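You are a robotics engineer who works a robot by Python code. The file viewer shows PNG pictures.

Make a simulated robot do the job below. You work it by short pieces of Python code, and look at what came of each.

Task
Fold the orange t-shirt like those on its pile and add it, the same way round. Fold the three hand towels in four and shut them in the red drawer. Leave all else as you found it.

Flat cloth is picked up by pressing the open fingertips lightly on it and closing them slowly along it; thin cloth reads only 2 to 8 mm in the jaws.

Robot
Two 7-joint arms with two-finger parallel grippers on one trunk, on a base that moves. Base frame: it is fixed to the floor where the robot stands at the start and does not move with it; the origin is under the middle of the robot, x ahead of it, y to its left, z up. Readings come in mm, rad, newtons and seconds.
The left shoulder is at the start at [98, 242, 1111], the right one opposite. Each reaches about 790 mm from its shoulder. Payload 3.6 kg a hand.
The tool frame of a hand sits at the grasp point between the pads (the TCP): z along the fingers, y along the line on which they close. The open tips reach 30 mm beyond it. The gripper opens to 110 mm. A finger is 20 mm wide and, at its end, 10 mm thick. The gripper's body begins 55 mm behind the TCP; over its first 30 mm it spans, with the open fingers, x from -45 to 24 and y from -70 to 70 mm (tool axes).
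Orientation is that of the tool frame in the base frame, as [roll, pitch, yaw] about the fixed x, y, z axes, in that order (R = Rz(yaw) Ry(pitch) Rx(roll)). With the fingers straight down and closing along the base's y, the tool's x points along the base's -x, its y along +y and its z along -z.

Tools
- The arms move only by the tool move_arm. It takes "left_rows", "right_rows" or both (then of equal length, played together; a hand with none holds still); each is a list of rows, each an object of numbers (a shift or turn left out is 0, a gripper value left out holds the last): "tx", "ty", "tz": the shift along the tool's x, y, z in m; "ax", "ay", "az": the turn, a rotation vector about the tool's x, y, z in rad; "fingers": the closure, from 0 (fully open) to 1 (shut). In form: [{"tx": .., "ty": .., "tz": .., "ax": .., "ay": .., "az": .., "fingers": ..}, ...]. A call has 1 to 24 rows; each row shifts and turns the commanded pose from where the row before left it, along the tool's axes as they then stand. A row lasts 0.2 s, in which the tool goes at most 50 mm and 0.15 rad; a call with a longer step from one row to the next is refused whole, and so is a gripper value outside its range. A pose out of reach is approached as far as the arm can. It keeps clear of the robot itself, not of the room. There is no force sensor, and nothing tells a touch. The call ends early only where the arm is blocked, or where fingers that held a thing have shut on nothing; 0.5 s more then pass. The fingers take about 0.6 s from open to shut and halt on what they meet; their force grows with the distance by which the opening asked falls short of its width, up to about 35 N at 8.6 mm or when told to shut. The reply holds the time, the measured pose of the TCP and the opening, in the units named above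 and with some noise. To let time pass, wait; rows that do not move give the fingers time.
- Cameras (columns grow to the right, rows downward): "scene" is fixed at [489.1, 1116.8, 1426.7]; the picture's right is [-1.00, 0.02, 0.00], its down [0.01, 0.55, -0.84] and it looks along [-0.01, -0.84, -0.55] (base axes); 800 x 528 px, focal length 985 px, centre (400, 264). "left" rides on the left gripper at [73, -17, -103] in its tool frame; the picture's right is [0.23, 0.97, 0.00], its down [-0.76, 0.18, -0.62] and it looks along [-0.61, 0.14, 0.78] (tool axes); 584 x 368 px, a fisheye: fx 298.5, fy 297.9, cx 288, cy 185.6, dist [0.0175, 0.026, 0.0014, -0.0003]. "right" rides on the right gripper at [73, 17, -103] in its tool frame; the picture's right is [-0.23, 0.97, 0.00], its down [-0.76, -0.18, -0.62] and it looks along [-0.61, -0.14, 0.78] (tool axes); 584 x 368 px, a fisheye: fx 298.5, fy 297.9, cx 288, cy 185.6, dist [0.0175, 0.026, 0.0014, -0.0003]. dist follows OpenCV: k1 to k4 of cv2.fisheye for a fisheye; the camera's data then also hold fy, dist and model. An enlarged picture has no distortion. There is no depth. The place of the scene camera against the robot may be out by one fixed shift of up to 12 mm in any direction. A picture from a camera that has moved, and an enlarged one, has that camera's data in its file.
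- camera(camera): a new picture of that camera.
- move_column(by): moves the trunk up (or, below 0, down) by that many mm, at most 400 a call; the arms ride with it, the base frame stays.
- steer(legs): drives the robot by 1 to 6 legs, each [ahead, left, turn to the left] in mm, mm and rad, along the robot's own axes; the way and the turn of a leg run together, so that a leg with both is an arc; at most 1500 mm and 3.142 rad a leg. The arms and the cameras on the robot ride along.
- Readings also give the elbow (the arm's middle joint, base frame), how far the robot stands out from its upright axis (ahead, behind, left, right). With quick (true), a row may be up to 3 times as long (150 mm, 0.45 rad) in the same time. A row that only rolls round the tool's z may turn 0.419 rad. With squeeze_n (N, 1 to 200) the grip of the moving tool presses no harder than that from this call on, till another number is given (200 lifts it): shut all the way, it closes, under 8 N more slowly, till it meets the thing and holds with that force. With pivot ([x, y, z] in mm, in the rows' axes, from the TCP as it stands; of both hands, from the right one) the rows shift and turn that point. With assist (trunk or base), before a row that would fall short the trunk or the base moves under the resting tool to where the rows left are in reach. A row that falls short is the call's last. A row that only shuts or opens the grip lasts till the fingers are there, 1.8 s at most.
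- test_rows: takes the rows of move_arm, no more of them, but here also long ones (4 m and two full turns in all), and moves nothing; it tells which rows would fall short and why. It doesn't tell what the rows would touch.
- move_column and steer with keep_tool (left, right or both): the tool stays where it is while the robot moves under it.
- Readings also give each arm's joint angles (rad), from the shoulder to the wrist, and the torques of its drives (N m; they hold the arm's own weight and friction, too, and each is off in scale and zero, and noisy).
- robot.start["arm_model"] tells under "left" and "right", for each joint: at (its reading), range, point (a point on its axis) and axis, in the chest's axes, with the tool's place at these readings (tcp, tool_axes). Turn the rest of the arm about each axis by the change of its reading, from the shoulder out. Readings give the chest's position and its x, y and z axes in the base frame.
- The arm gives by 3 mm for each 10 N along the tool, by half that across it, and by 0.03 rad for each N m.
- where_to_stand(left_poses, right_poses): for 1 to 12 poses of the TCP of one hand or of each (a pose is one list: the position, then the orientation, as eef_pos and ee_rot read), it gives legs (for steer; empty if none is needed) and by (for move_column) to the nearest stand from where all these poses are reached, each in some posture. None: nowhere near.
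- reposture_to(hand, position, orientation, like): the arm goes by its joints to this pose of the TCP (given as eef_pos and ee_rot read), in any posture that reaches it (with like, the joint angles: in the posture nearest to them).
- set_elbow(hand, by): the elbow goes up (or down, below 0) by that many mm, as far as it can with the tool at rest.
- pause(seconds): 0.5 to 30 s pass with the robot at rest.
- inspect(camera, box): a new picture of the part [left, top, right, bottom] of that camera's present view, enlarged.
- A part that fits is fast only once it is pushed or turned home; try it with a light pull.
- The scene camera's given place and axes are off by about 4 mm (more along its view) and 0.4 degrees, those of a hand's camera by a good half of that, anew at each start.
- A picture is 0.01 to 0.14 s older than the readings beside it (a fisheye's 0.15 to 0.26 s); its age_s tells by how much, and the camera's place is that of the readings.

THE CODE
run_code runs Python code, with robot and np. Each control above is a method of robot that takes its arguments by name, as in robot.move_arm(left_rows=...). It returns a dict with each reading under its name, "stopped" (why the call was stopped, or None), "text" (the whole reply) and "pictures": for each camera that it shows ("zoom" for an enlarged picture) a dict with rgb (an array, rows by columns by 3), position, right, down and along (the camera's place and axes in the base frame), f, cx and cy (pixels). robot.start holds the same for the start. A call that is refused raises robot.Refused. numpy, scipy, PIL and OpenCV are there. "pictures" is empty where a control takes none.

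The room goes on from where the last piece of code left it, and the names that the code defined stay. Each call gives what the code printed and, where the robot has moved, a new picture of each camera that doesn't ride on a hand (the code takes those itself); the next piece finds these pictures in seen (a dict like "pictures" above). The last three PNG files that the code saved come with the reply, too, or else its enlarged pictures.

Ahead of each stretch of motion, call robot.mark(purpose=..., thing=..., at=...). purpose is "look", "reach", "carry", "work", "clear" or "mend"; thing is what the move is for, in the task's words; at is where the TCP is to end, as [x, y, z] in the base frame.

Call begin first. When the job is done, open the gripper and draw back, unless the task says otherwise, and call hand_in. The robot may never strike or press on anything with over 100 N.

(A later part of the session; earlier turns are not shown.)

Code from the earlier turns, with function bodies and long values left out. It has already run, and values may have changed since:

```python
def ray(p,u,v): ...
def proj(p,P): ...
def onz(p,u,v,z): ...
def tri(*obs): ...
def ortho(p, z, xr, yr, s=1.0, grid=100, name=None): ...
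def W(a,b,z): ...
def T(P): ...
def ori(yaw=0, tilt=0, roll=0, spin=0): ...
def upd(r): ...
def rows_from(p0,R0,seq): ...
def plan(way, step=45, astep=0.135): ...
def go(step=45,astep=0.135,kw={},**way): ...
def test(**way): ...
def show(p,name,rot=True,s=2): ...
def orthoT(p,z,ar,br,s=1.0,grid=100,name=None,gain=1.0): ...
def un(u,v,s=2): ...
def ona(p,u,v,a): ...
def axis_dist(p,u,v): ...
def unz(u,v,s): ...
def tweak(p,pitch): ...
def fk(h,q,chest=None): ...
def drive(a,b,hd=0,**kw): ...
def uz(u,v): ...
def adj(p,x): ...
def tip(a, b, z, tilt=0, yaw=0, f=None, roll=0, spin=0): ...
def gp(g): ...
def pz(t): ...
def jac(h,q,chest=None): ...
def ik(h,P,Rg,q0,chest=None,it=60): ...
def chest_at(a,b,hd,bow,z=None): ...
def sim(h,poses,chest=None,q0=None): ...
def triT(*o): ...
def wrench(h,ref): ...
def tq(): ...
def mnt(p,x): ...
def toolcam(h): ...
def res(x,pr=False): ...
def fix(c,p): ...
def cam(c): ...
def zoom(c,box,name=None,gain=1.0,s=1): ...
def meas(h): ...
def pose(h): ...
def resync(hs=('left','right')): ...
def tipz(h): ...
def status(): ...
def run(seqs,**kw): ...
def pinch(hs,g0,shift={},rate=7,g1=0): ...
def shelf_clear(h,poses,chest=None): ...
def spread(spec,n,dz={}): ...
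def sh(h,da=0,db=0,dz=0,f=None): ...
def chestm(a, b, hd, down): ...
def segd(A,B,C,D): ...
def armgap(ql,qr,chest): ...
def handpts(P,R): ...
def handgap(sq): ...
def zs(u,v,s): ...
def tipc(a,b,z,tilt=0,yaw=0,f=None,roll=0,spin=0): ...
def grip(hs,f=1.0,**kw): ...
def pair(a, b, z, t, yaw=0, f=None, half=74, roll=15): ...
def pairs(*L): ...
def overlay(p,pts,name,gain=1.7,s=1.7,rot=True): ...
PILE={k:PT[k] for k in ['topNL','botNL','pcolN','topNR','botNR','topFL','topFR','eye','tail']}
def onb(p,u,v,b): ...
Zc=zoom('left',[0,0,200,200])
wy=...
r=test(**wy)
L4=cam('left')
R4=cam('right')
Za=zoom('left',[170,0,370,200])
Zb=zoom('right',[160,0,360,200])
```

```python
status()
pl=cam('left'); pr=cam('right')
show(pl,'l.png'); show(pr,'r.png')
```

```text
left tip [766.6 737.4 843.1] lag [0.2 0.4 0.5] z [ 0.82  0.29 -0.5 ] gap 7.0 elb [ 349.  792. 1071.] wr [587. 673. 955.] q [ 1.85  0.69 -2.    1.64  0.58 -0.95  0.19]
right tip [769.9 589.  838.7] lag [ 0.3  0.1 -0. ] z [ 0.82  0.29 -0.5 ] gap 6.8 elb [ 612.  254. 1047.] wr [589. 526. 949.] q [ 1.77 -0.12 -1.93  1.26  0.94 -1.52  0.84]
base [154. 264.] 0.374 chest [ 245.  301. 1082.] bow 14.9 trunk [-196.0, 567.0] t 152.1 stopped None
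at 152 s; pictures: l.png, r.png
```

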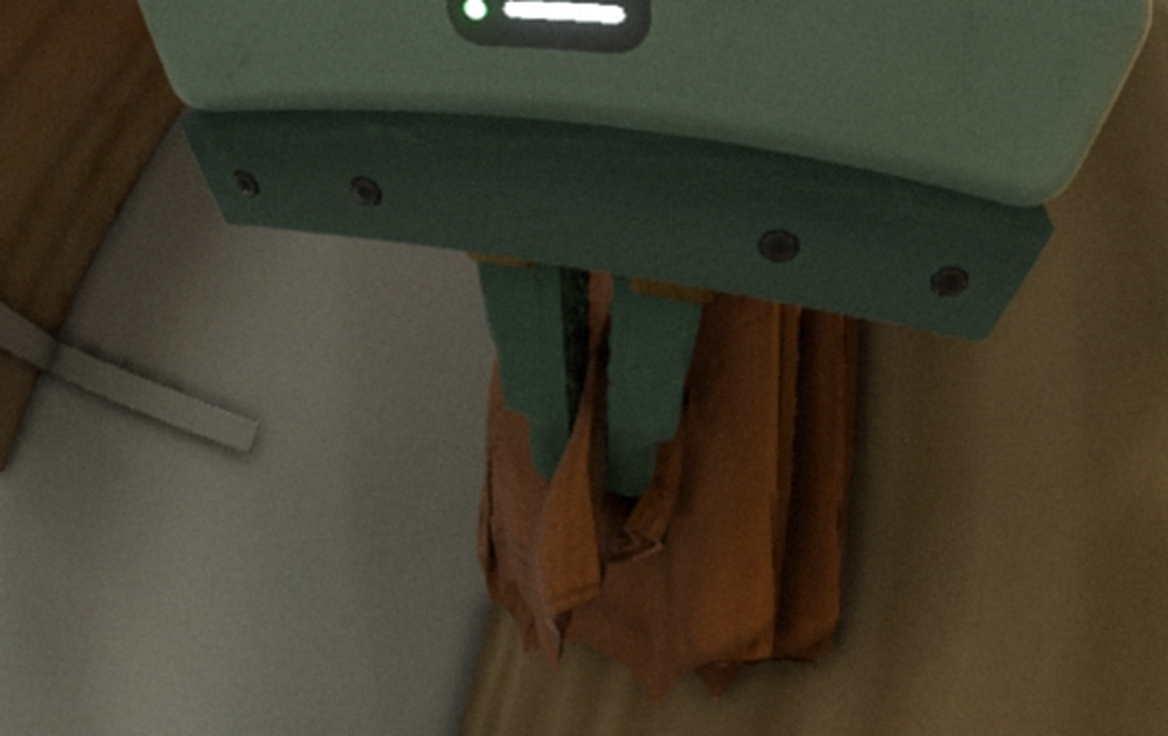

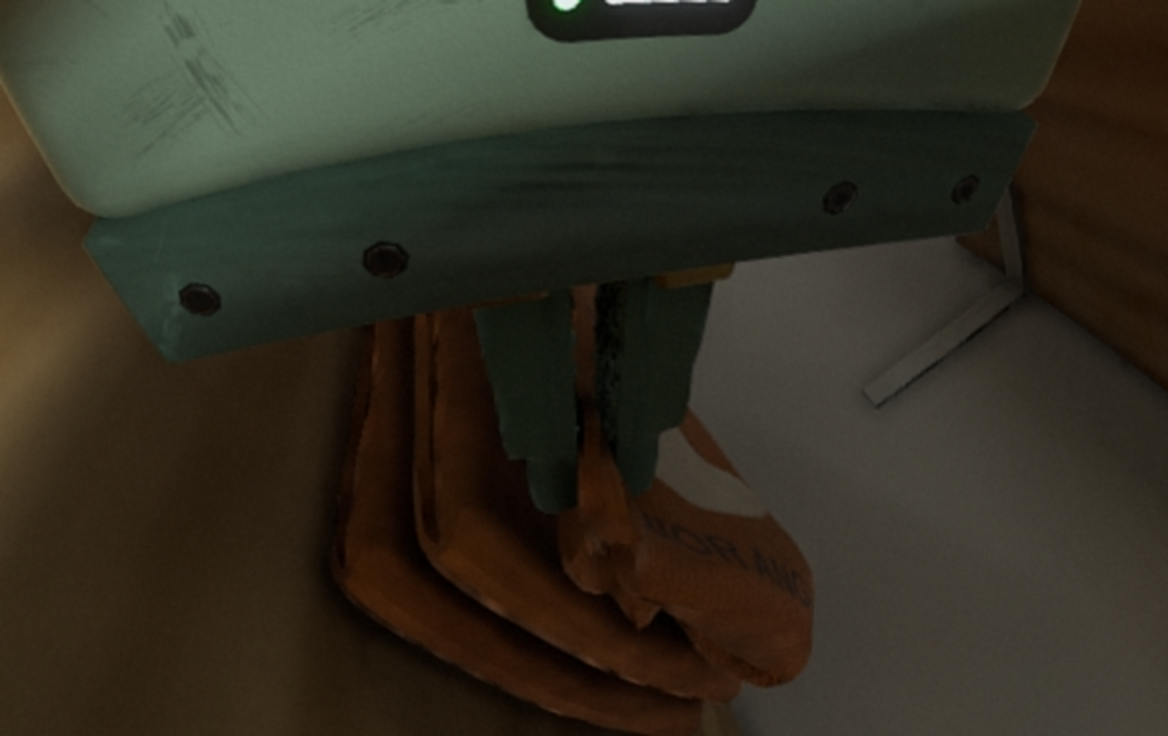

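```python
robot.mark(purpose='carry',thing='orange t-shirt',at=W(762,737,836).tolist())
go(**pairs((762,663,835,59,2)))
robot.mark(purpose='clear',thing='orange t-shirt',at=W(680,720,880).tolist())
grip(['left','right'],gp(26))
go(**pairs((722,655,834,59,2),(690,650,870,55,2)),step=[20,40])
status()
pl=cam('left'); pr=cam('right')
for n,p in (('l.png',pl),('r.png',pr)):
    q=dict(p); q['rgb']=np.clip(p['rgb']*1.7,0,255).astype(np.uint8); show(q,n)
```

```text
left tip [689.1 724.7 871.7] lag [0.7 0.8 1.2] z [ 0.78  0.29 -0.55] gap 26.1 elb [ 297.  820. 1098.] wr [517. 662. 996.] q [ 1.98  0.87 -2.03  1.99  0.74 -1.15  0.19]
right tip [691.7 575.7 866.9] lag [ 0.1 -0.3  0.4] z [ 0.78  0.28 -0.55] gap 25.7 elb [ 616.  250. 1064.] wr [520. 513. 991.] q [ 1.81 -0.1  -1.83  1.55  1.16 -1.84  1.02]
base [154. 264.] 0.374 chest [ 245.  301. 1082.] bow 14.9 trunk [-196.0, 567.0] t 155.6 stopped None
at 156 s; pictures: scene, l.png, r.png
```

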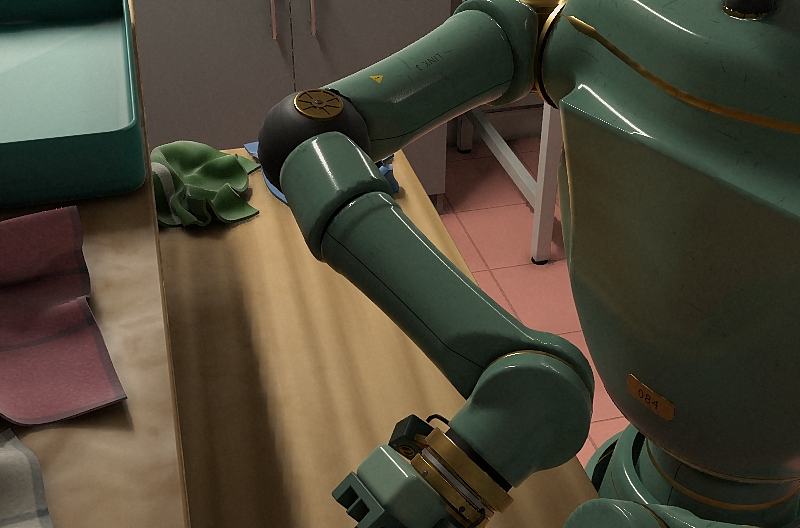

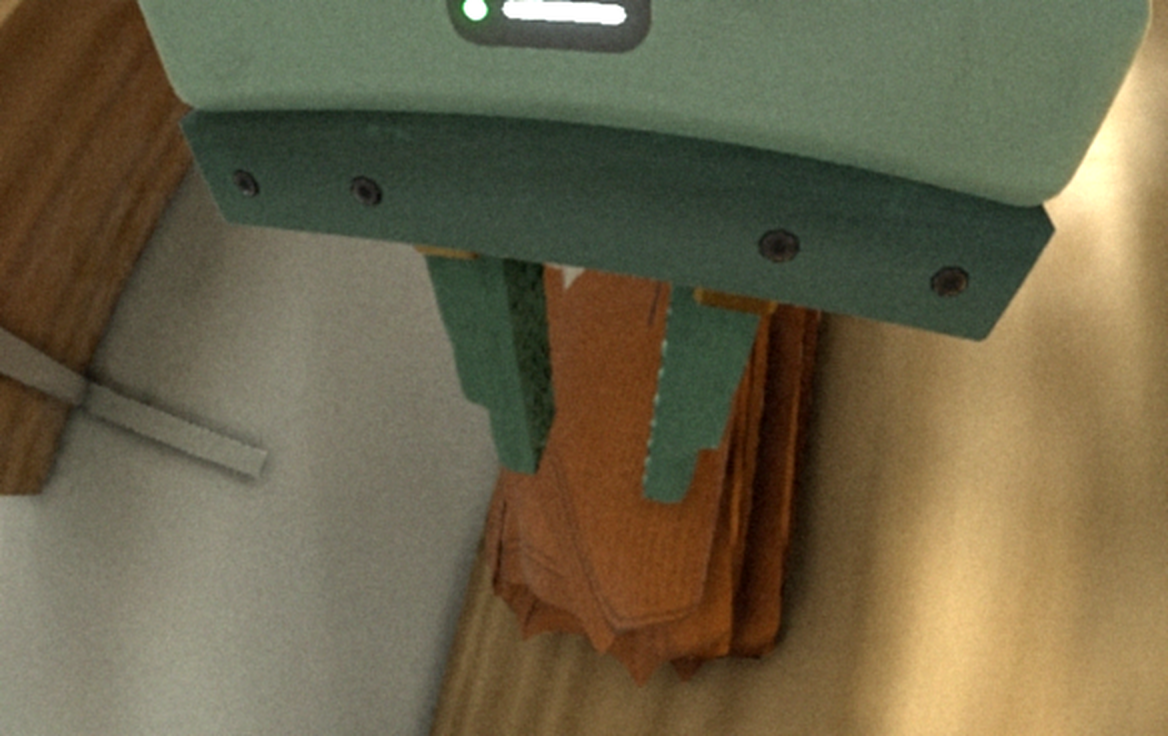

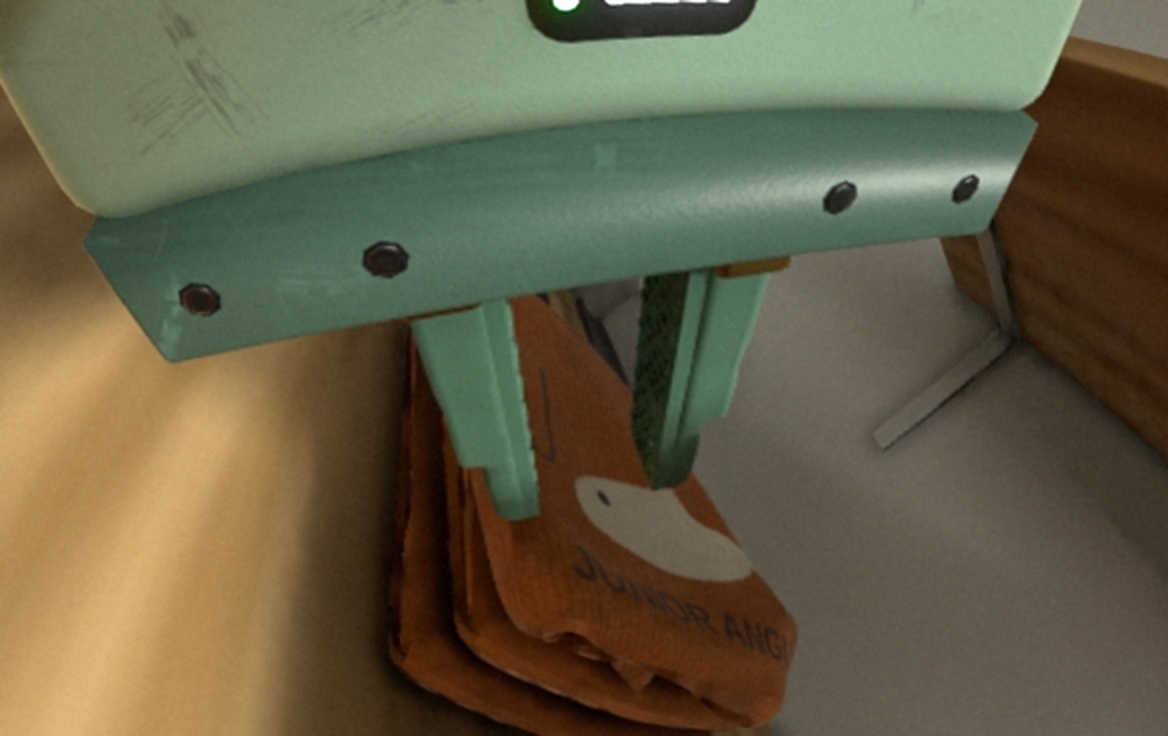

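```python
print(PILE)
zl=zoom('left',[150,0,380,230],'zl.png',gain=1.8)
zr=zoom('right',[165,0,405,240],'zr.png',gain=1.8)
print(zl['rgb'].shape,zr['rgb'].shape)
```

```text
{'topNL': array([731.77414745, 778.80252861, 805.1802529 ]), 'botNL': array([729.47398341, 775.52829084, 785.67273111]), 'pcolN': array([765.73105458, 798.62968764, 806.25331162]), 'topNR': array([747.41794952, 568.05271132, 807.57400531]), 'botNR': array([737.65320416, 566.06104383, 785.62316928]), 'topFL': array([921.45891666, 790.59377   , 808.86406156]), 'topFR': array([924.42272369, 573.75394345, 809.1334874 ]), 'eye': array([790.48125767, 631.75584646, 811.93341115]), 'tail': array([892.3536216 , 654.44178881, 812.92620127])}
(584, 584, 3) (584, 584, 3)
at 156 s; pictures: zl.png, zr.png
```

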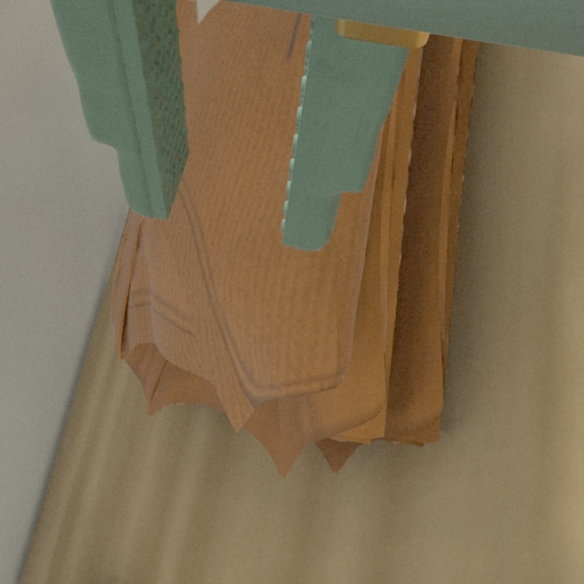

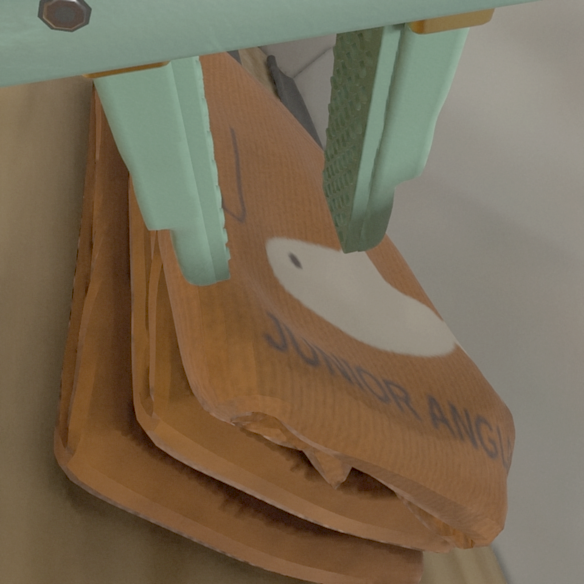

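```python
print(triT((zl,*unz(289,57,1)),(zr,*unz(233,128,1))))
for z in (820,830,840,850,860):
    print(z,'eye',onz(zr,*unz(295,261,1),z),'NR',onz(zr,*unz(215,412,1),z),'FRtop',onz(zr,*unz(513,440,1),z),'FRlow',onz(zr,*unz(490,543,1),z), 'NL',onz(zl,*unz(345,380,1),z),'FL',onz(zl,*unz(122,355,1),z))
overlay(pl,PILE,'ol.png'); overlay(pr,PILE,'or.png')
```

```text
(array([716.4, 667.8, 849.7]), [2.6, 2.6])
820 eye [613.4724855  825.96182454 820.        ] NR [568.57628742 714.63795236 820.        ] FRtop [835.29840062 859.80967064 820.        ] FRlow [735.32309772 753.03842521 820.        ] NL [507.97037102 901.7354883  820.        ] FL [661.30292227 953.68537754 820.        ]
830 eye [599.17061368 802.76996534 830.        ] NR [558.80826396 702.68814876 830.        ] FRtop [798.59541013 833.19968233 830.        ] FRlow [708.7161261 737.2107449 830.       ] NL [496.77220581 898.99151847 830.        ] FL [638.03178996 946.85102182 830.        ]
840 eye [584.86874186 779.57810615 840.        ] NR [549.0402405  690.73834516 840.        ] FRtop [761.89241964 806.58969402 840.        ] FRlow [682.10915448 721.3830646  840.        ] NL [485.57404061 896.24754863 840.        ] FL [614.76065765 940.0166661  840.        ]
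850 eye [570.56687004 756.38624695 850.        ] NR [539.27221704 678.78854156 850.        ] FRtop [725.18942916 779.97970572 850.        ] FRlow [655.50218286 705.55538429 850.        ] NL [474.3758754 893.5035788 850.       ] FL [591.48952535 933.18231037 850.        ]
860 eye [556.26499823 733.19438775 860.        ] NR [529.50419358 666.83873796 860.        ] FRtop [688.48643867 753.36971741 860.        ] FRlow [628.89521124 689.72770399 860.        ] NL [463.17771019 890.75960896 860.        ] FL [568.21839304 926.34795465 860.        ]
at 156 s; pictures: ol.png, or.png
```

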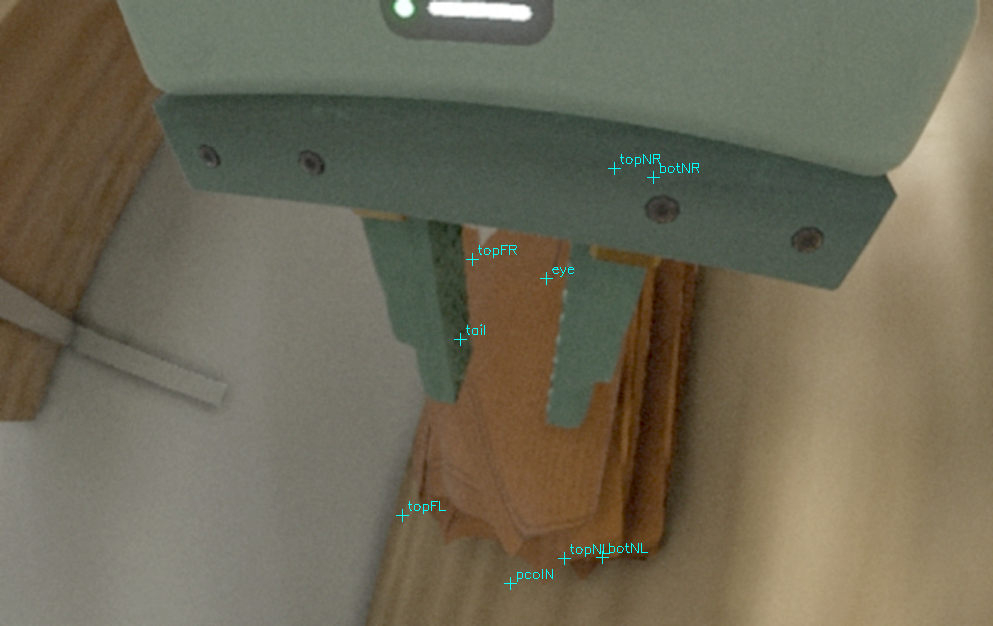

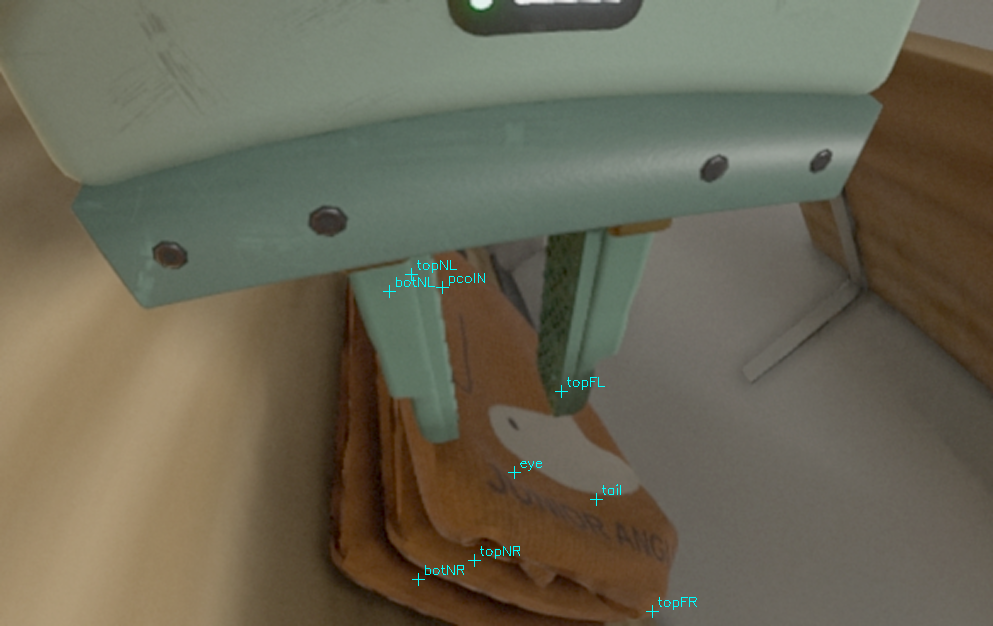

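```python
def oz(p,u,v,z): return T(onz(p,u,v,z)).round(0)
print('botNR',oz(zr,*unz(57,455,1),785.6),'topNR',oz(zr,*unz(137,415,1),807.5))
print('botNL',oz(zl,*unz(438,440,1),785.6),'topNL',oz(zl,*unz(383,438,1),805))
print('pcolN', oz(zl,*unz(284,477,1),806))
# earlier (clamped) view: rebuild camera pose
def moved(p,h,pose_old):
    pn,Rn=meas(h); po,Ro=pose_old[:2]
    q=dict(p); M=Ro@Rn.T
    q['position']=po+M@(np.array(p['position'])-pn)
    for k in ('right','down','along'): q[k]=M@np.array(p[k])
    return q
o=pair(768,663,842,59,2)
plo=moved(pl,'left',o[0]); pro=moved(pr,'right',o[1])
print('before release: botNR',oz(pro,*un(335,572),785.6),'topNR',oz(pro,*un(420,540),807.5),'botNL',oz(plo,*un(835,652),785.6),'topNL',oz(plo,*un(772,658),805))
print('now: botNR',oz(pr,*un(392,655),785.6),'topNR',oz(pr,*un(458,625),807.5),'botNL',oz(pl,*un(778,650),785.6),'topNL',oz(pl,*un(732,650),805))
for z in (820,830,840,850,860):
    print(z,'eye',oz(zr,*unz(295,261,1),z),'NR',oz(zr,*unz(215,412,1),z),'FRtop',oz(zr,*unz(513,440,1),z),'FRlow',oz(zr,*unz(490,543,1),z), 'NL',oz(zl,*unz(345,380,1),z),'FL',oz(zl,*unz(122,355,1),z))
```

```text
botNR [695. 562. 786.] topNR [702. 564. 808.]
botNL [699. 769. 786.] topNL [701. 772. 805.]
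pcolN [741. 792. 806.]
before release: botNR [737. 570. 786.] topNR [744. 571. 808.] botNL [731. 776. 786.] topNL [734. 779. 805.]
now: botNR [695. 562. 786.] topNR [703. 565. 808.] botNL [696. 768. 786.] topNL [699. 770. 805.]
820 eye [788. 661. 820.] NR [719. 563. 820.] FRtop [1012.  643.  820.] FRlow [890. 562. 820.] NL [703. 759. 820.] FL [864. 774. 820.]
830 eye [769. 642. 830.] NR [706. 554. 830.] FRtop [970. 625. 830.] FRlow [860. 553. 830.] NL [692. 759. 830.] FL [840. 773. 830.]
840 eye [750. 623. 840.] NR [694. 545. 840.] FRtop [928. 608. 840.] FRlow [831. 544. 840.] NL [680. 759. 840.] FL [816. 772. 840.]
850 eye [730. 604. 850.] NR [682. 535. 850.] FRtop [886. 591. 850.] FRlow [801. 534. 850.] NL [669. 759. 850.] FL [792. 771. 850.]
860 eye [711. 584. 860.] NR [670. 526. 860.] FRtop [844. 573. 860.] FRlow [772. 525. 860.] NL [657. 759. 860.] FL [767. 769. 860.]
at 156 s; pictures: none, as the robot has not moved
```

```python
L=[tipc(770,730,880,45,yaw=2,roll=15,spin=90,f=1),tipc(792,732,862,45,yaw=2,roll=15,spin=90),tipc(792,732,828,45,yaw=2,roll=15,spin=90),tipc(830,740,828,45,yaw=2,roll=15,spin=90)]
Rr=[tipc(775,596,880,48,yaw=2,roll=24,spin=-90,f=1),tipc(800,606,862,48,yaw=2,roll=24,spin=-90),tipc(800,606,824,48,yaw=2,roll=24,spin=-90),tipc(838,614,824,48,yaw=2,roll=24,spin=-90)]
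r=test(left=L,right=Rr); print(r['text'][:600])
```

```text
every row is in reach
every row is in reach
at 156 s; pictures: scene
```

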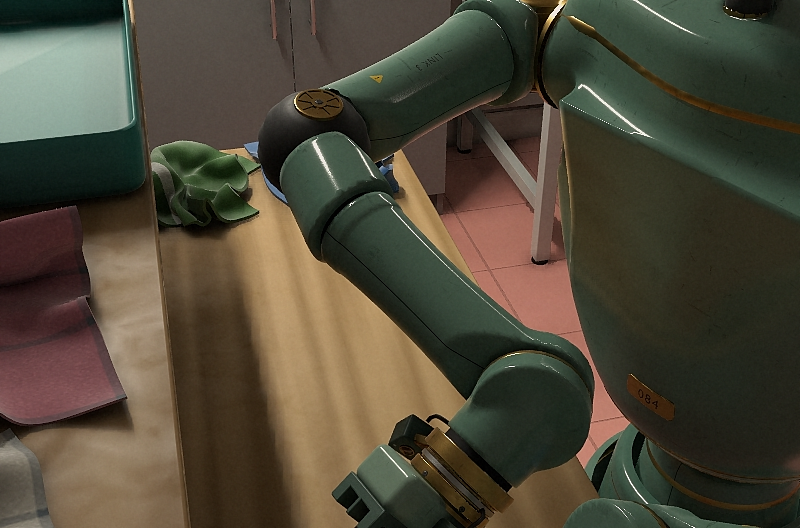

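```python
sim('left',L); sim('right',Rr)
sq=plan(dict(left=L,right=Rr))
print(shelf_clear('left',sq['left']),shelf_clear('right',sq['right']))
print(handgap(sq))
print(handgap(plan(pairs((690,650,870,55,2),(690,650,871,55,2)))))
```

```text
left [750. 722. 900.] err 0 worst 0 q [ 2.05  0.59 -2.06  1.55  1.17 -0.98 -0.19] elb [ 369.  773. 1124.] wr [ 622.  668. 1030.] d 470.0
left [772. 724. 882.] err 0 worst 0 q [ 2.    0.52 -2.06  1.42  1.16 -0.92 -0.24] elb [ 387.  760. 1111.] wr [ 644.  670. 1012.] d 494.0
left [772. 724. 848.] err 0 worst 0 q [ 1.93  0.51 -2.07  1.38  1.08 -0.88 -0.19] elb [ 392.  757. 1091.] wr [644. 670. 978.] d 500.0
left [810. 732. 848.] err 0 worst 0 q [ 1.89  0.39 -2.06  1.13  1.2  -0.79 -0.38] elb [ 417.  730. 1082.] wr [682. 678. 978.] d 538.0
right [755. 583. 898.] err 0 worst 0 q [ 1.81  0.03 -1.76  1.34  1.03 -1.3   0.58] elb [ 635.  217. 1067.] wr [ 629.  501. 1014.] d 506.0
right [780. 593. 880.] err 0 worst 0 q [ 1.77 -0.02 -1.77  1.18  1.   -1.18  0.48] elb [ 628.  229. 1054.] wr [654. 511. 996.] d 531.0
right [780. 593. 842.] err 0 worst 0 q [ 1.71 -0.04 -1.8   1.13  0.92 -1.12  0.5 ] elb [ 623.  233. 1033.] wr [654. 511. 958.] d 538.0
right [818. 601. 842.] err 0 worst 0 q [ 1.7  -0.1  -1.8   0.9   0.96 -0.96  0.32] elb [ 612.  250. 1030.] wr [692. 519. 958.] d 566.0
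(138, 0) (120, 0)
[54, 55, 47, 47, 47]
[54, 54]
at 156 s; pictures: none, as the robot has not moved
```

```python
robot.mark(purpose='mend',thing='pile of t-shirts',at=W(792,732,826).tolist())
go(left=L[:2]+[tipc(792,732,826,45,yaw=2,roll=15,spin=90)],right=Rr[:2]+[tipc(800,606,822,48,yaw=2,roll=24,spin=-90)],step=[45,45,15])
status()
def looks(g=1.7):
    global pl,pr
    pl=cam('left'); pr=cam('right')
    for n,p in (('l.png',pl),('r.png',pr)):
        q=dict(p); q['rgb']=(255*(p['rgb']/255.)**(1/g)).astype(np.uint8); show(q,n)
looks()
```

```text
left tip [792.3 731.3 832.3] lag [ 0.  -0.8  7.8] z [ 0.68  0.29 -0.67] gap 0.0 elb [ 391.  757. 1092.] wr [641. 668. 982.] q [ 1.92  0.51 -2.06  1.38  1.06 -0.88 -0.18]
right tip [800.1 605.8 833.1] lag [-0.3 -0.5 13.2] z [ 0.68  0.44 -0.59] gap 0.0 elb [ 622.  231. 1036.] wr [651. 509. 967.] q [ 1.71 -0.03 -1.79  1.14  0.89 -1.12  0.51]
base [154. 264.] 0.374 chest [ 241.  299. 1084.] bow 14.6 trunk [-196.0, 567.0] t 157.2 stopped None
at 157 s; pictures: scene, l.png, r.png
```

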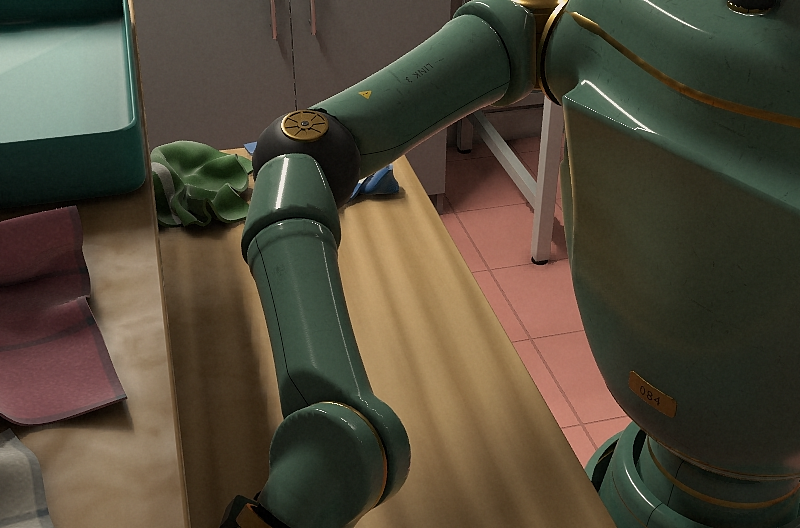

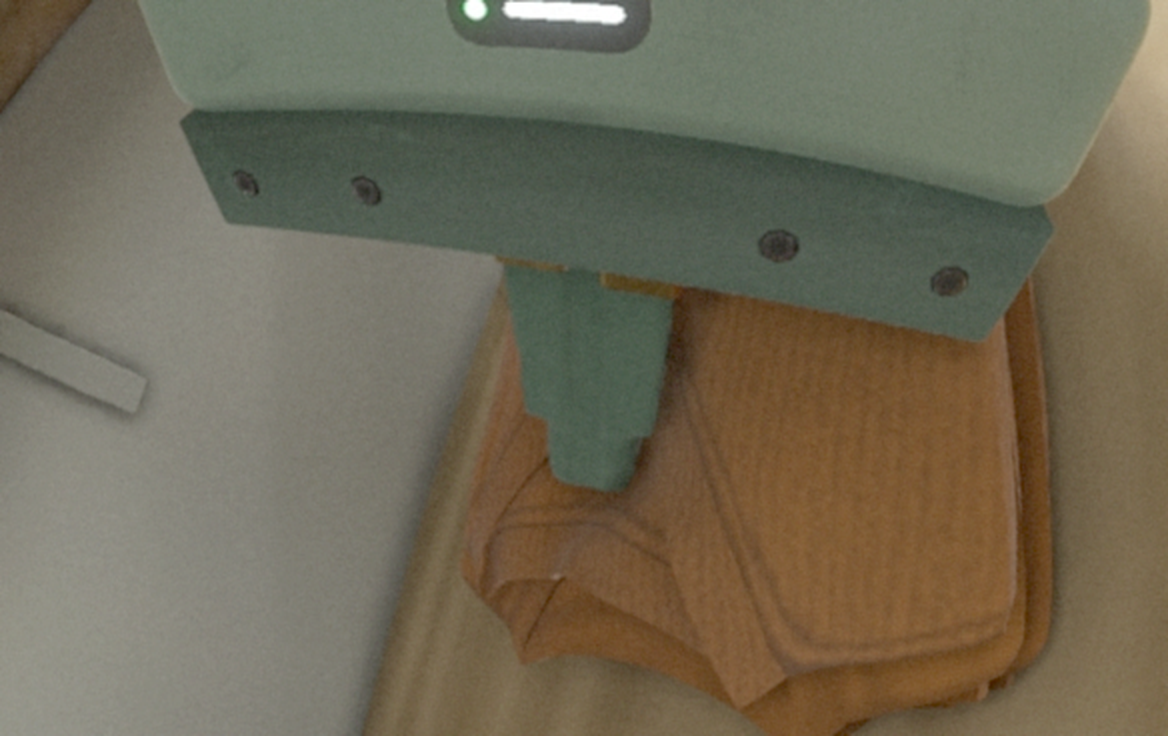

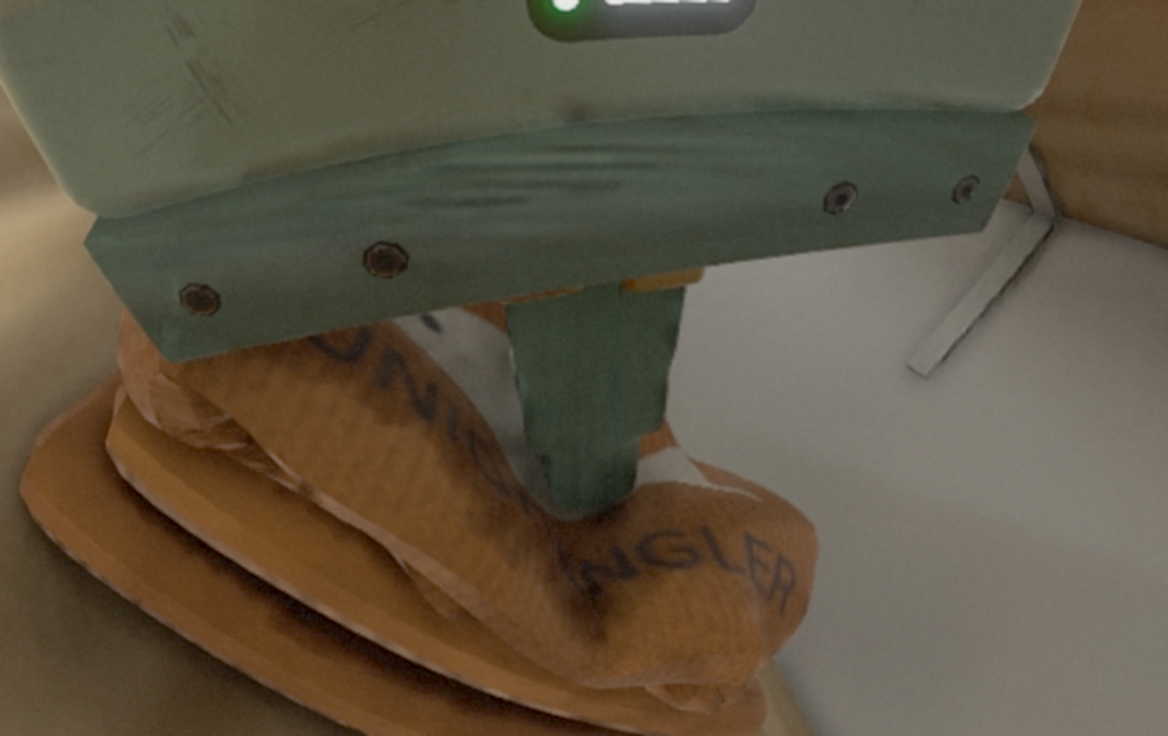

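```python
robot.mark(purpose='mend',thing='pile of t-shirts',at=W(830,740,830).tolist())
go(left=[tipc(792,732,830,45,yaw=2,roll=15,spin=90),tipc(829,739,830,45,yaw=2,roll=15,spin=90)],right=[tipc(800,606,831,48,yaw=2,roll=24,spin=-90),tipc(842,613,831,48,yaw=2,roll=24,spin=-90)],step=[15,14])
status(); looks()
overlay(pl,PILE,'ol.png'); overlay(pr,PILE,'or.png')
```

```text
left tip [828.1 738.7 831.3] lag [-1.  -0.4  3. ] z [ 0.68  0.28 -0.68] gap 0.0 elb [ 414.  732. 1082.] wr [679. 676. 983.] q [ 1.88  0.4  -2.04  1.15  1.18 -0.81 -0.37]
right tip [838.8 613.8 834.8] lag [-3.2  0.6  6.4] z [ 0.66  0.44 -0.61] gap 0.0 elb [ 614.  247. 1034.] wr [692. 517. 972.] q [ 1.7  -0.09 -1.77  0.91  0.96 -0.97  0.29]
base [154. 264.] 0.374 chest [ 243.  300. 1083.] bow 14.7 trunk [-196.0, 567.0] t 158.9 stopped None
at 159 s; pictures: scene, r.png, ol.png, or.png
```

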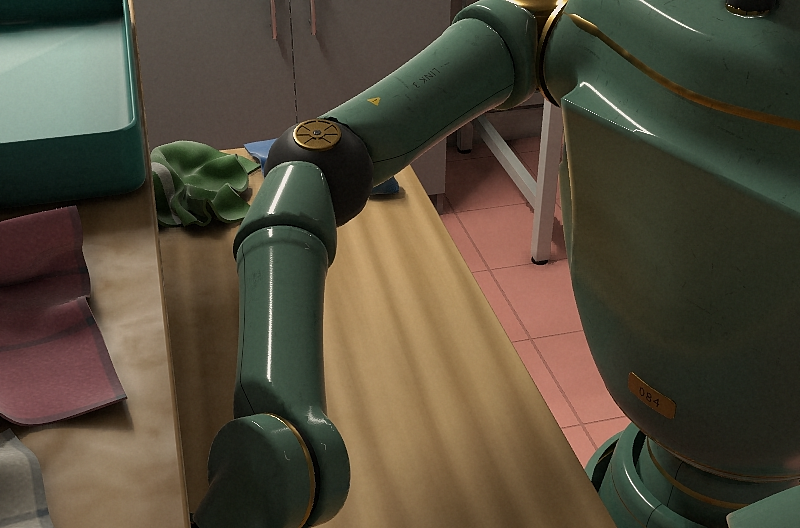

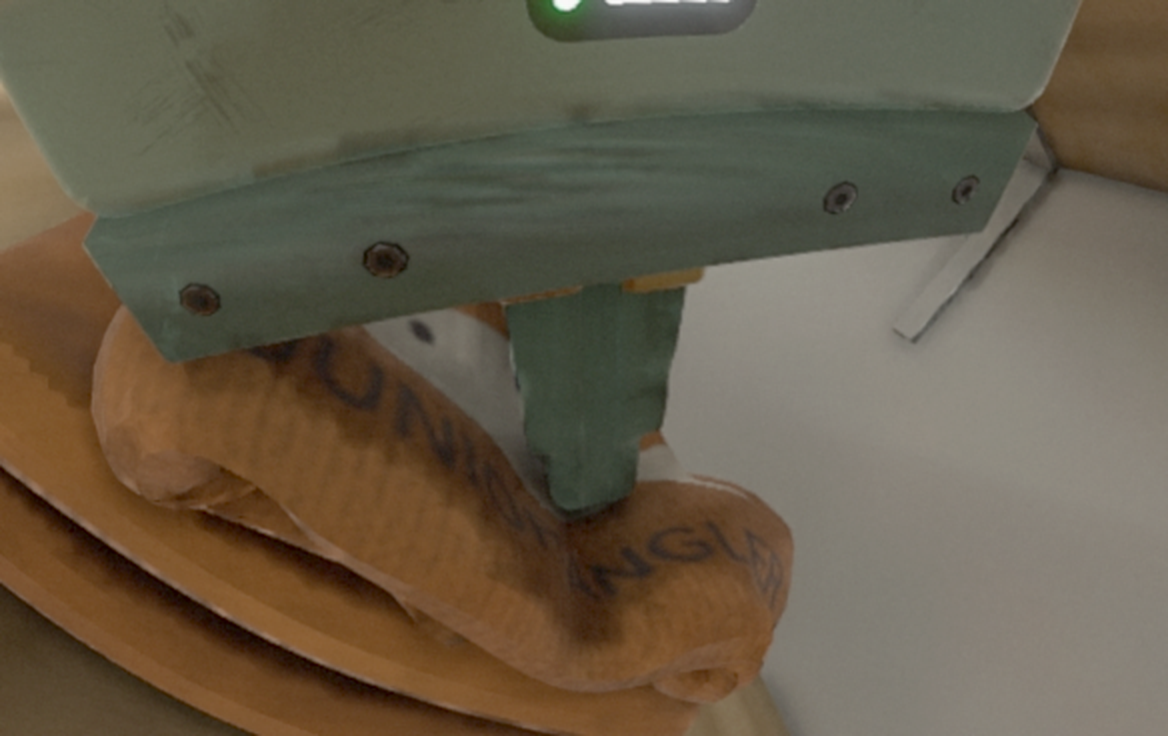

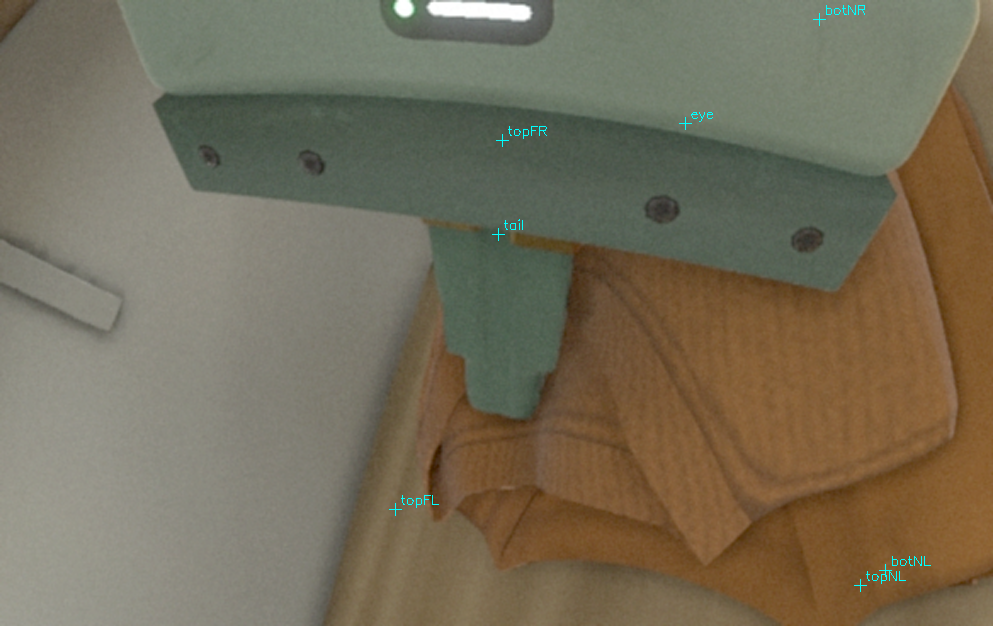

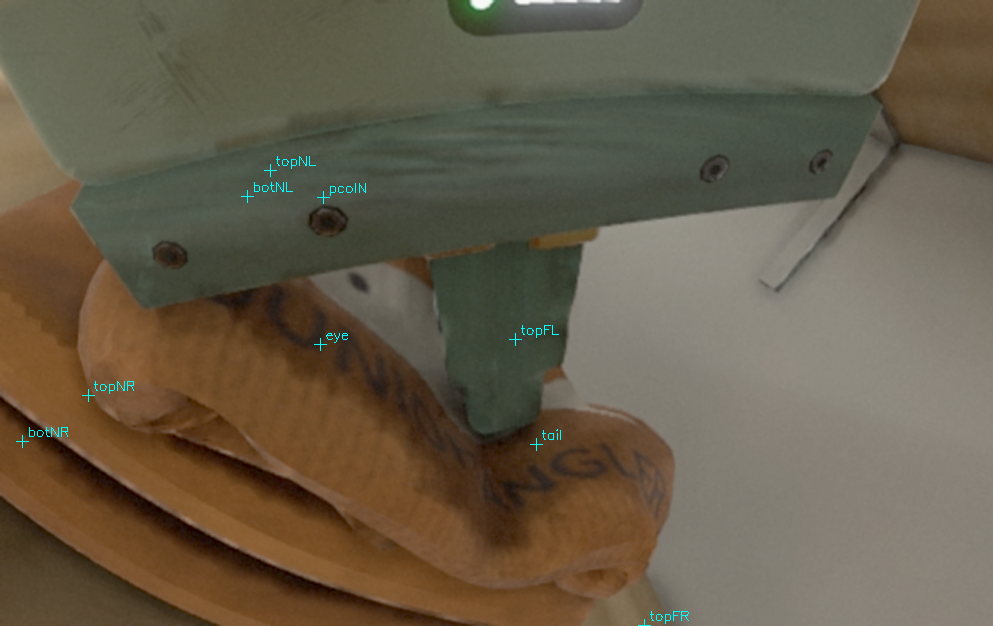

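```python
def uo(u,v,s=1.7,H=368,Wd=584):
    return (round(Wd*s)-1-u+.5)/s-.5,(round(H*s)-1-v+.5)/s-.5
for z in (812,818,824,830):
    print(z,'NL',oz(pl,*uo(955,434),z),'collarN',oz(pl,*uo(707,562),z),'FL',oz(pl,*uo(436,518),z),'NRlow',oz(pr,*uo(125,425),z),'FRlow',oz(pr,*uo(625,592),z))
print('pile collar far',oz(pl,*uo(501,568),807),'pile FR', oz(pr,*uo(590,600),809))
zl=zoom('left',[0,0,368,368],'zl.png',gain=1.8,s=1.5)
zr=zoom('right',[216,0,584,368],'zr.png',gain=1.8,s=1.5)
```

```text
812 NL [713. 748. 812.] collarN [767. 778. 812.] FL [882. 787. 812.] NRlow [757. 563. 812.] FRlow [915. 585. 812.]
818 NL [713. 749. 818.] collarN [764. 778. 818.] FL [873. 786. 818.] NRlow [758. 557. 818.] FRlow [903. 577. 818.]
824 NL [713. 750. 824.] collarN [761. 778. 824.] FL [864. 786. 824.] NRlow [758. 551. 824.] FRlow [891. 570. 824.]
830 NL [713. 751. 830.] collarN [758. 777. 830.] FL [855. 785. 830.] NRlow [759. 546. 830.] FRlow [879. 563. 830.]
pile collar far [843. 797. 807.] pile FR [896. 578. 809.]
at 159 s; pictures: zl.png, zr.png
```

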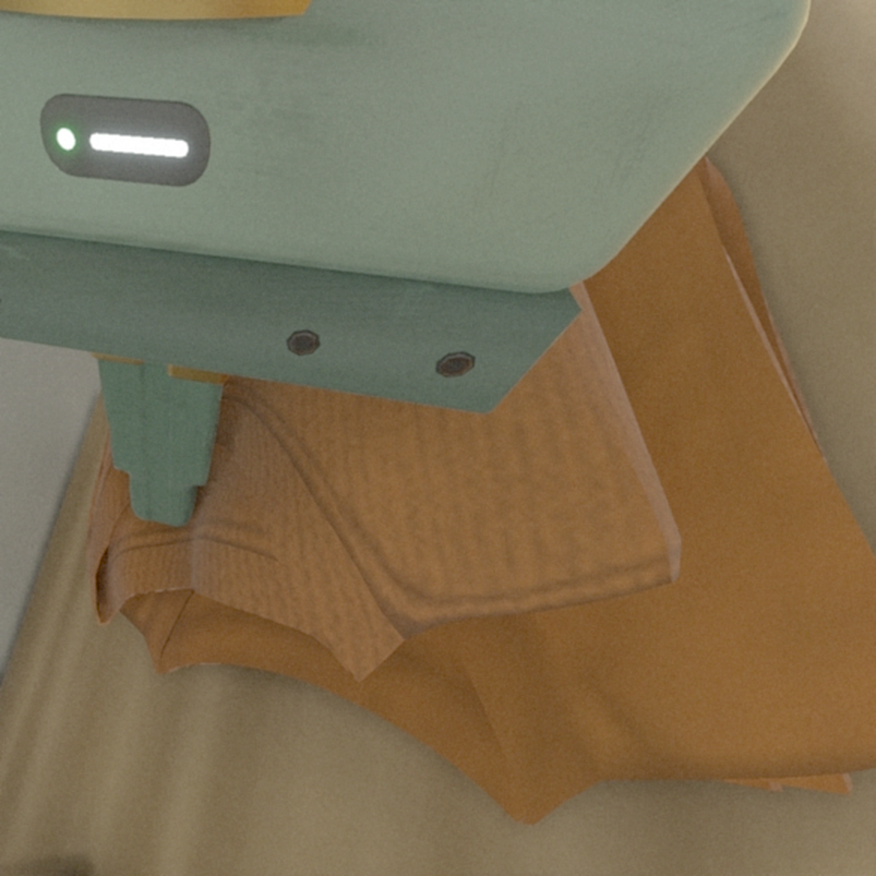

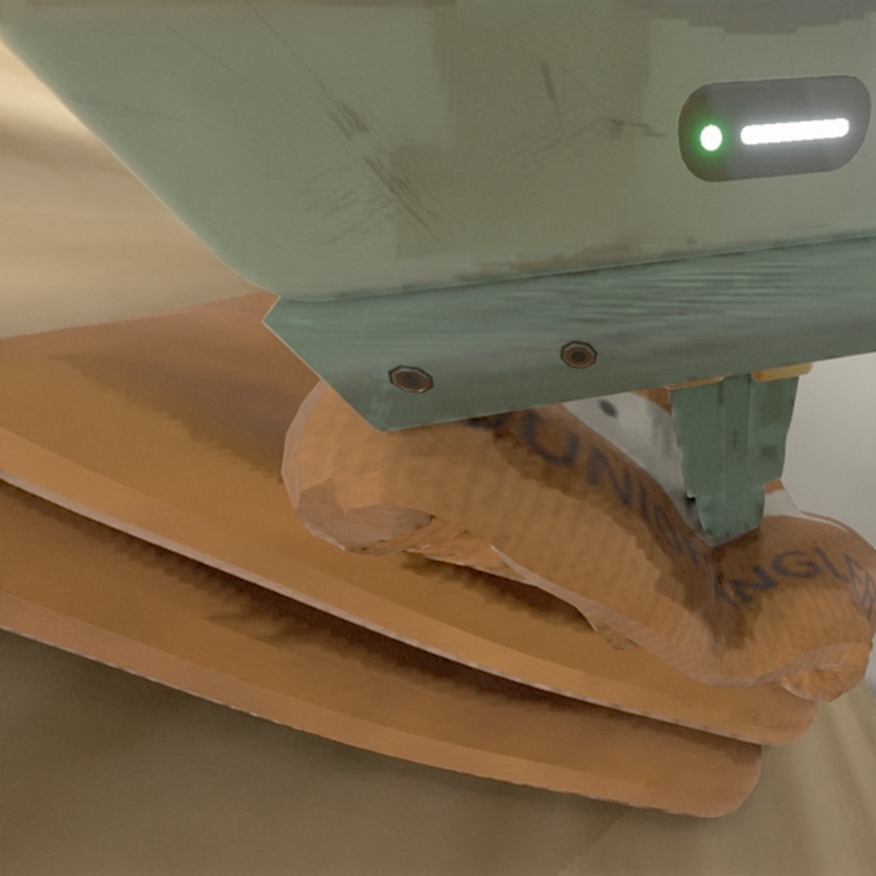

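```python
print('pile colN',oz(zl,*unz(530,823,1.5),806),'botNL',oz(zl,*unz(850,790,1.5),785.6),'colF',oz(zl,*unz(163,670,1.5),807),'near edge',oz(zl,*unz(874,555,1.5),806),oz(zl,*unz(706,165,1.5),806))
print('pile FR top',oz(zr,*unz(812,728,1.5),805),'bot',oz(zr,*unz(752,795,1.5),785),'right edge',oz(zr,*unz(5,470,1.5),805),'near edge',oz(zr,*unz(5,338,1.5),808),oz(zr,*unz(250,295,1.5),808))
for z in (812,820,828,836):
    print(z,'NL',oz(zl,*unz(678,578,1.5),z),'Nmid',oz(zl,*unz(583,285,1.5),z),'colN',oz(zl,*unz(360,680,1.5),z),'FL',oz(zl,*unz(103,622,1.5),z),'NR',oz(zr,*unz(285,480,1.5),z),'FR',oz(zr,*unz(868,680,1.5),z))
```

```text
pile colN [737. 794. 806.] botNL [701. 774. 786.] colF [842. 796. 807.] near edge [694. 741. 806.] [699. 651. 806.]
pile FR top [897. 573. 805.] bot [883. 561. 785.] right edge [718. 561. 805.] near edge [700. 579. 808.] [698. 627. 808.]
812 NL [714. 748. 812.] Nmid [721. 680. 812.] colN [767. 779. 812.] FL [881. 787. 812.] NR [742. 572. 812.] FR [941. 601. 812.]
820 NL [714. 750. 820.] Nmid [720. 687. 820.] colN [763. 778. 820.] FL [869. 786. 820.] NR [744. 563. 820.] FR [923. 589. 820.]
828 NL [713. 751. 828.] Nmid [719. 693. 828.] colN [759. 778. 828.] FL [857. 785. 828.] NR [747. 555. 828.] FR [904. 578. 828.]
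836 NL [713. 753. 836.] Nmid [718. 699. 836.] colN [755. 777. 836.] FL [846. 784. 836.] NR [749. 546. 836.] FR [885. 566. 836.]
at 159 s; pictures: none, as the robot has not moved
```

```python
robot.mark(purpose='mend',thing='orange t-shirt',at=W(810,615,831).tolist())
go(left=[tipc(829,741,831,45,yaw=2,roll=15,spin=90)],right=[tipc(810,615,831.5,48,yaw=2,roll=24,spin=-90)],step=12)
status(); looks()
```

```text
left tip [829.9 740.3 831.5] lag [ 0.7 -0.7  2.2] z [ 0.68  0.28 -0.68] gap 0.0 elb [ 414.  733. 1082.] wr [681. 678. 984.] q [ 1.89  0.4  -2.03  1.14  1.18 -0.8  -0.38]
right tip [812.2 613.6 831.8] lag [ 2.  -1.4  2.8] z [ 0.67  0.43 -0.6 ] gap 0.0 elb [ 618.  242. 1037.] wr [664. 519. 968.] q [ 1.72 -0.07 -1.8   1.05  0.93 -1.08  0.44]
base [154. 264.] 0.374 chest [ 244.  300. 1083.] bow 14.9 trunk [-196.0, 567.0] t 159.9 stopped None
at 160 s; pictures: scene, l.png, r.png
```

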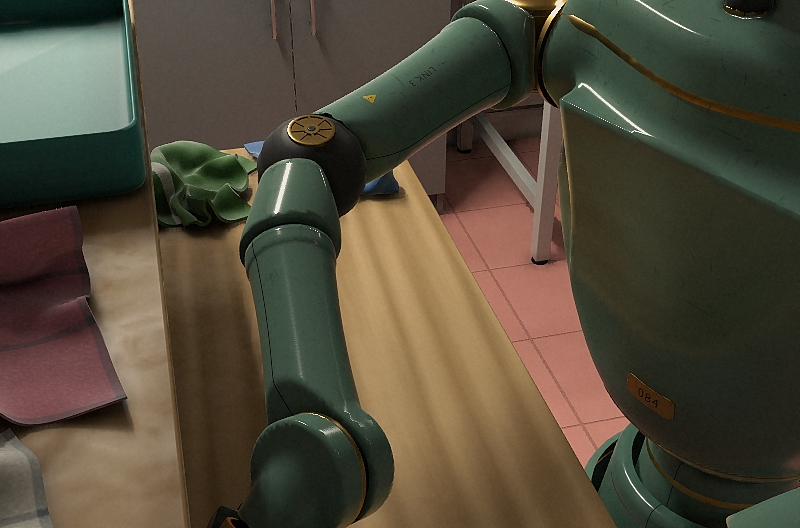

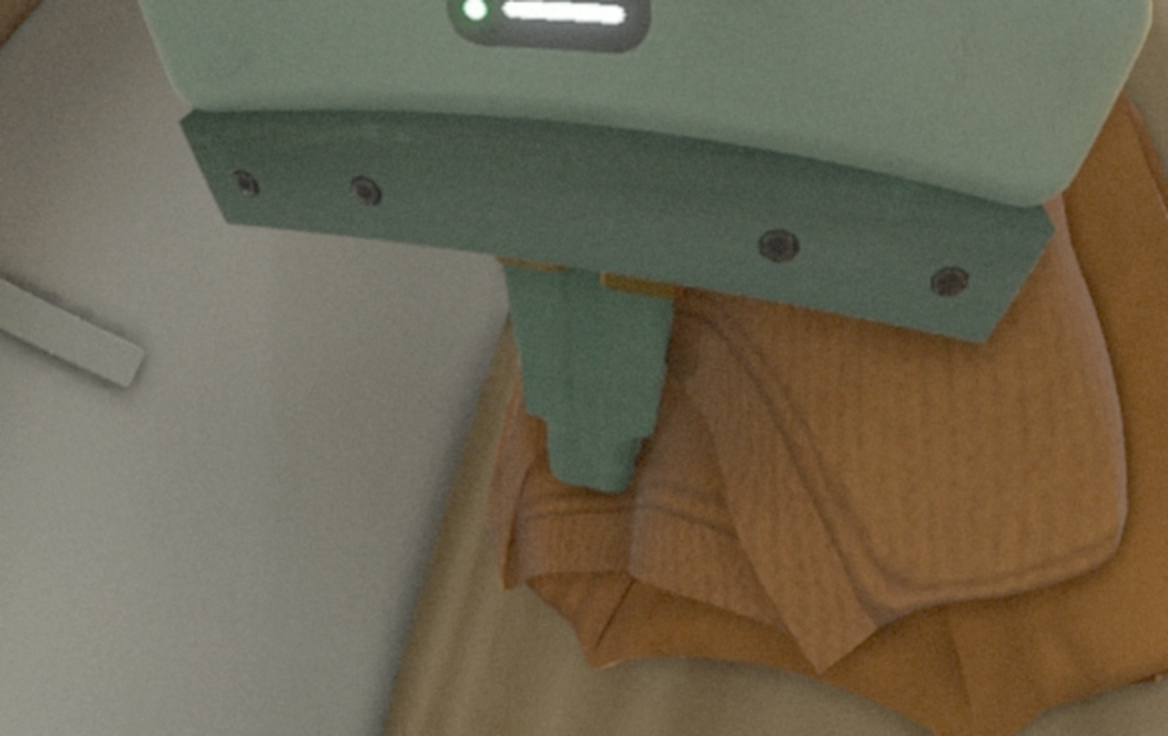

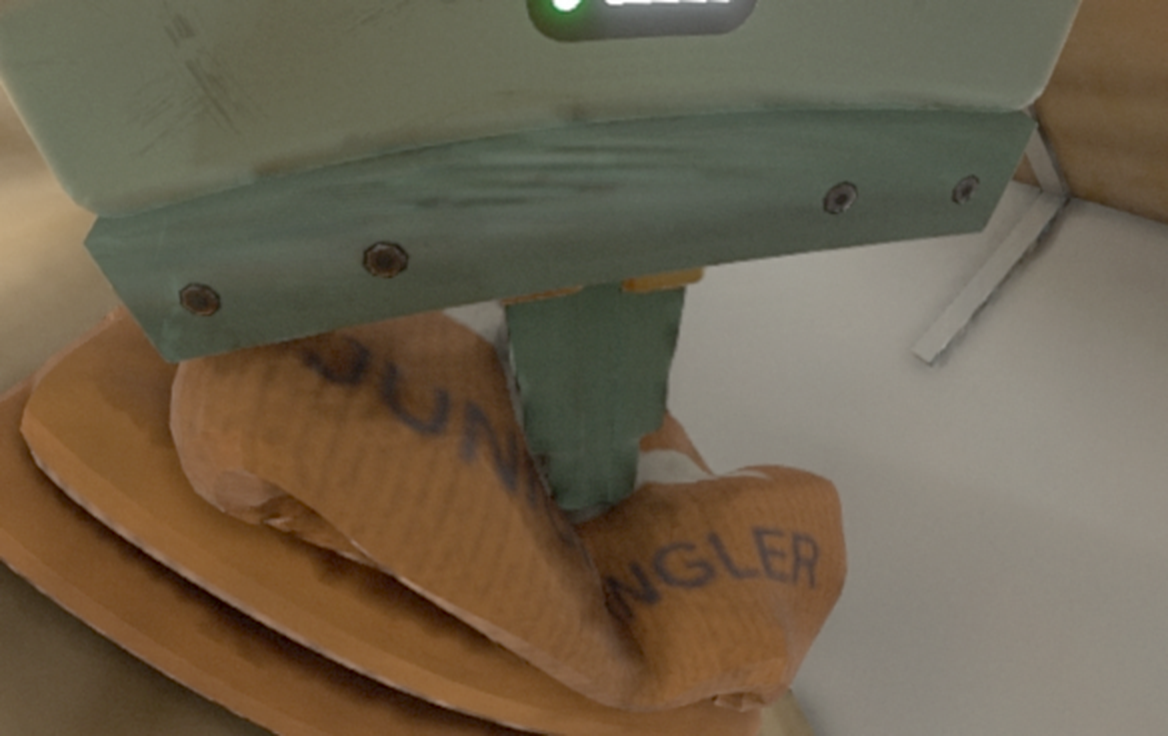

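```python
robot.mark(purpose='mend',thing='pile of t-shirts',at=W(675,735,880).tolist())
go(left=[tipc(826,740,872,45,yaw=2,roll=15,spin=90),tipc(740,738,892,35,yaw=2,roll=10,spin=90)],right=[tipc(808,613,878,48,yaw=2,roll=24,spin=-90),tipc(740,605,892,35,yaw=2,roll=18,spin=-90)],step=[30,45])
status(); looks()
```

```text
left tip [740.7 738.6 891.4] lag [0.7 0.5 0.8] z [ 0.56  0.2  -0.8 ] gap 0.0 elb [ 351.  782. 1144.] wr [ 617.  695. 1070.] q [ 2.13  0.65 -2.06  1.54  1.55 -1.03 -0.51]
right tip [740.3 604.8 889.8] lag [ 0.4 -0.2  0.4] z [ 0.53  0.33 -0.78] gap 0.0 elb [ 620.  244. 1087.] wr [ 623.  533. 1064.] q [ 1.87 -0.07 -1.67  1.22  1.42 -1.44  0.51]
base [154. 264.] 0.374 chest [ 245.  301. 1082.] bow 14.9 trunk [-196.0, 567.0] t 161.7 stopped None
at 162 s; pictures: scene, l.png, r.png
```

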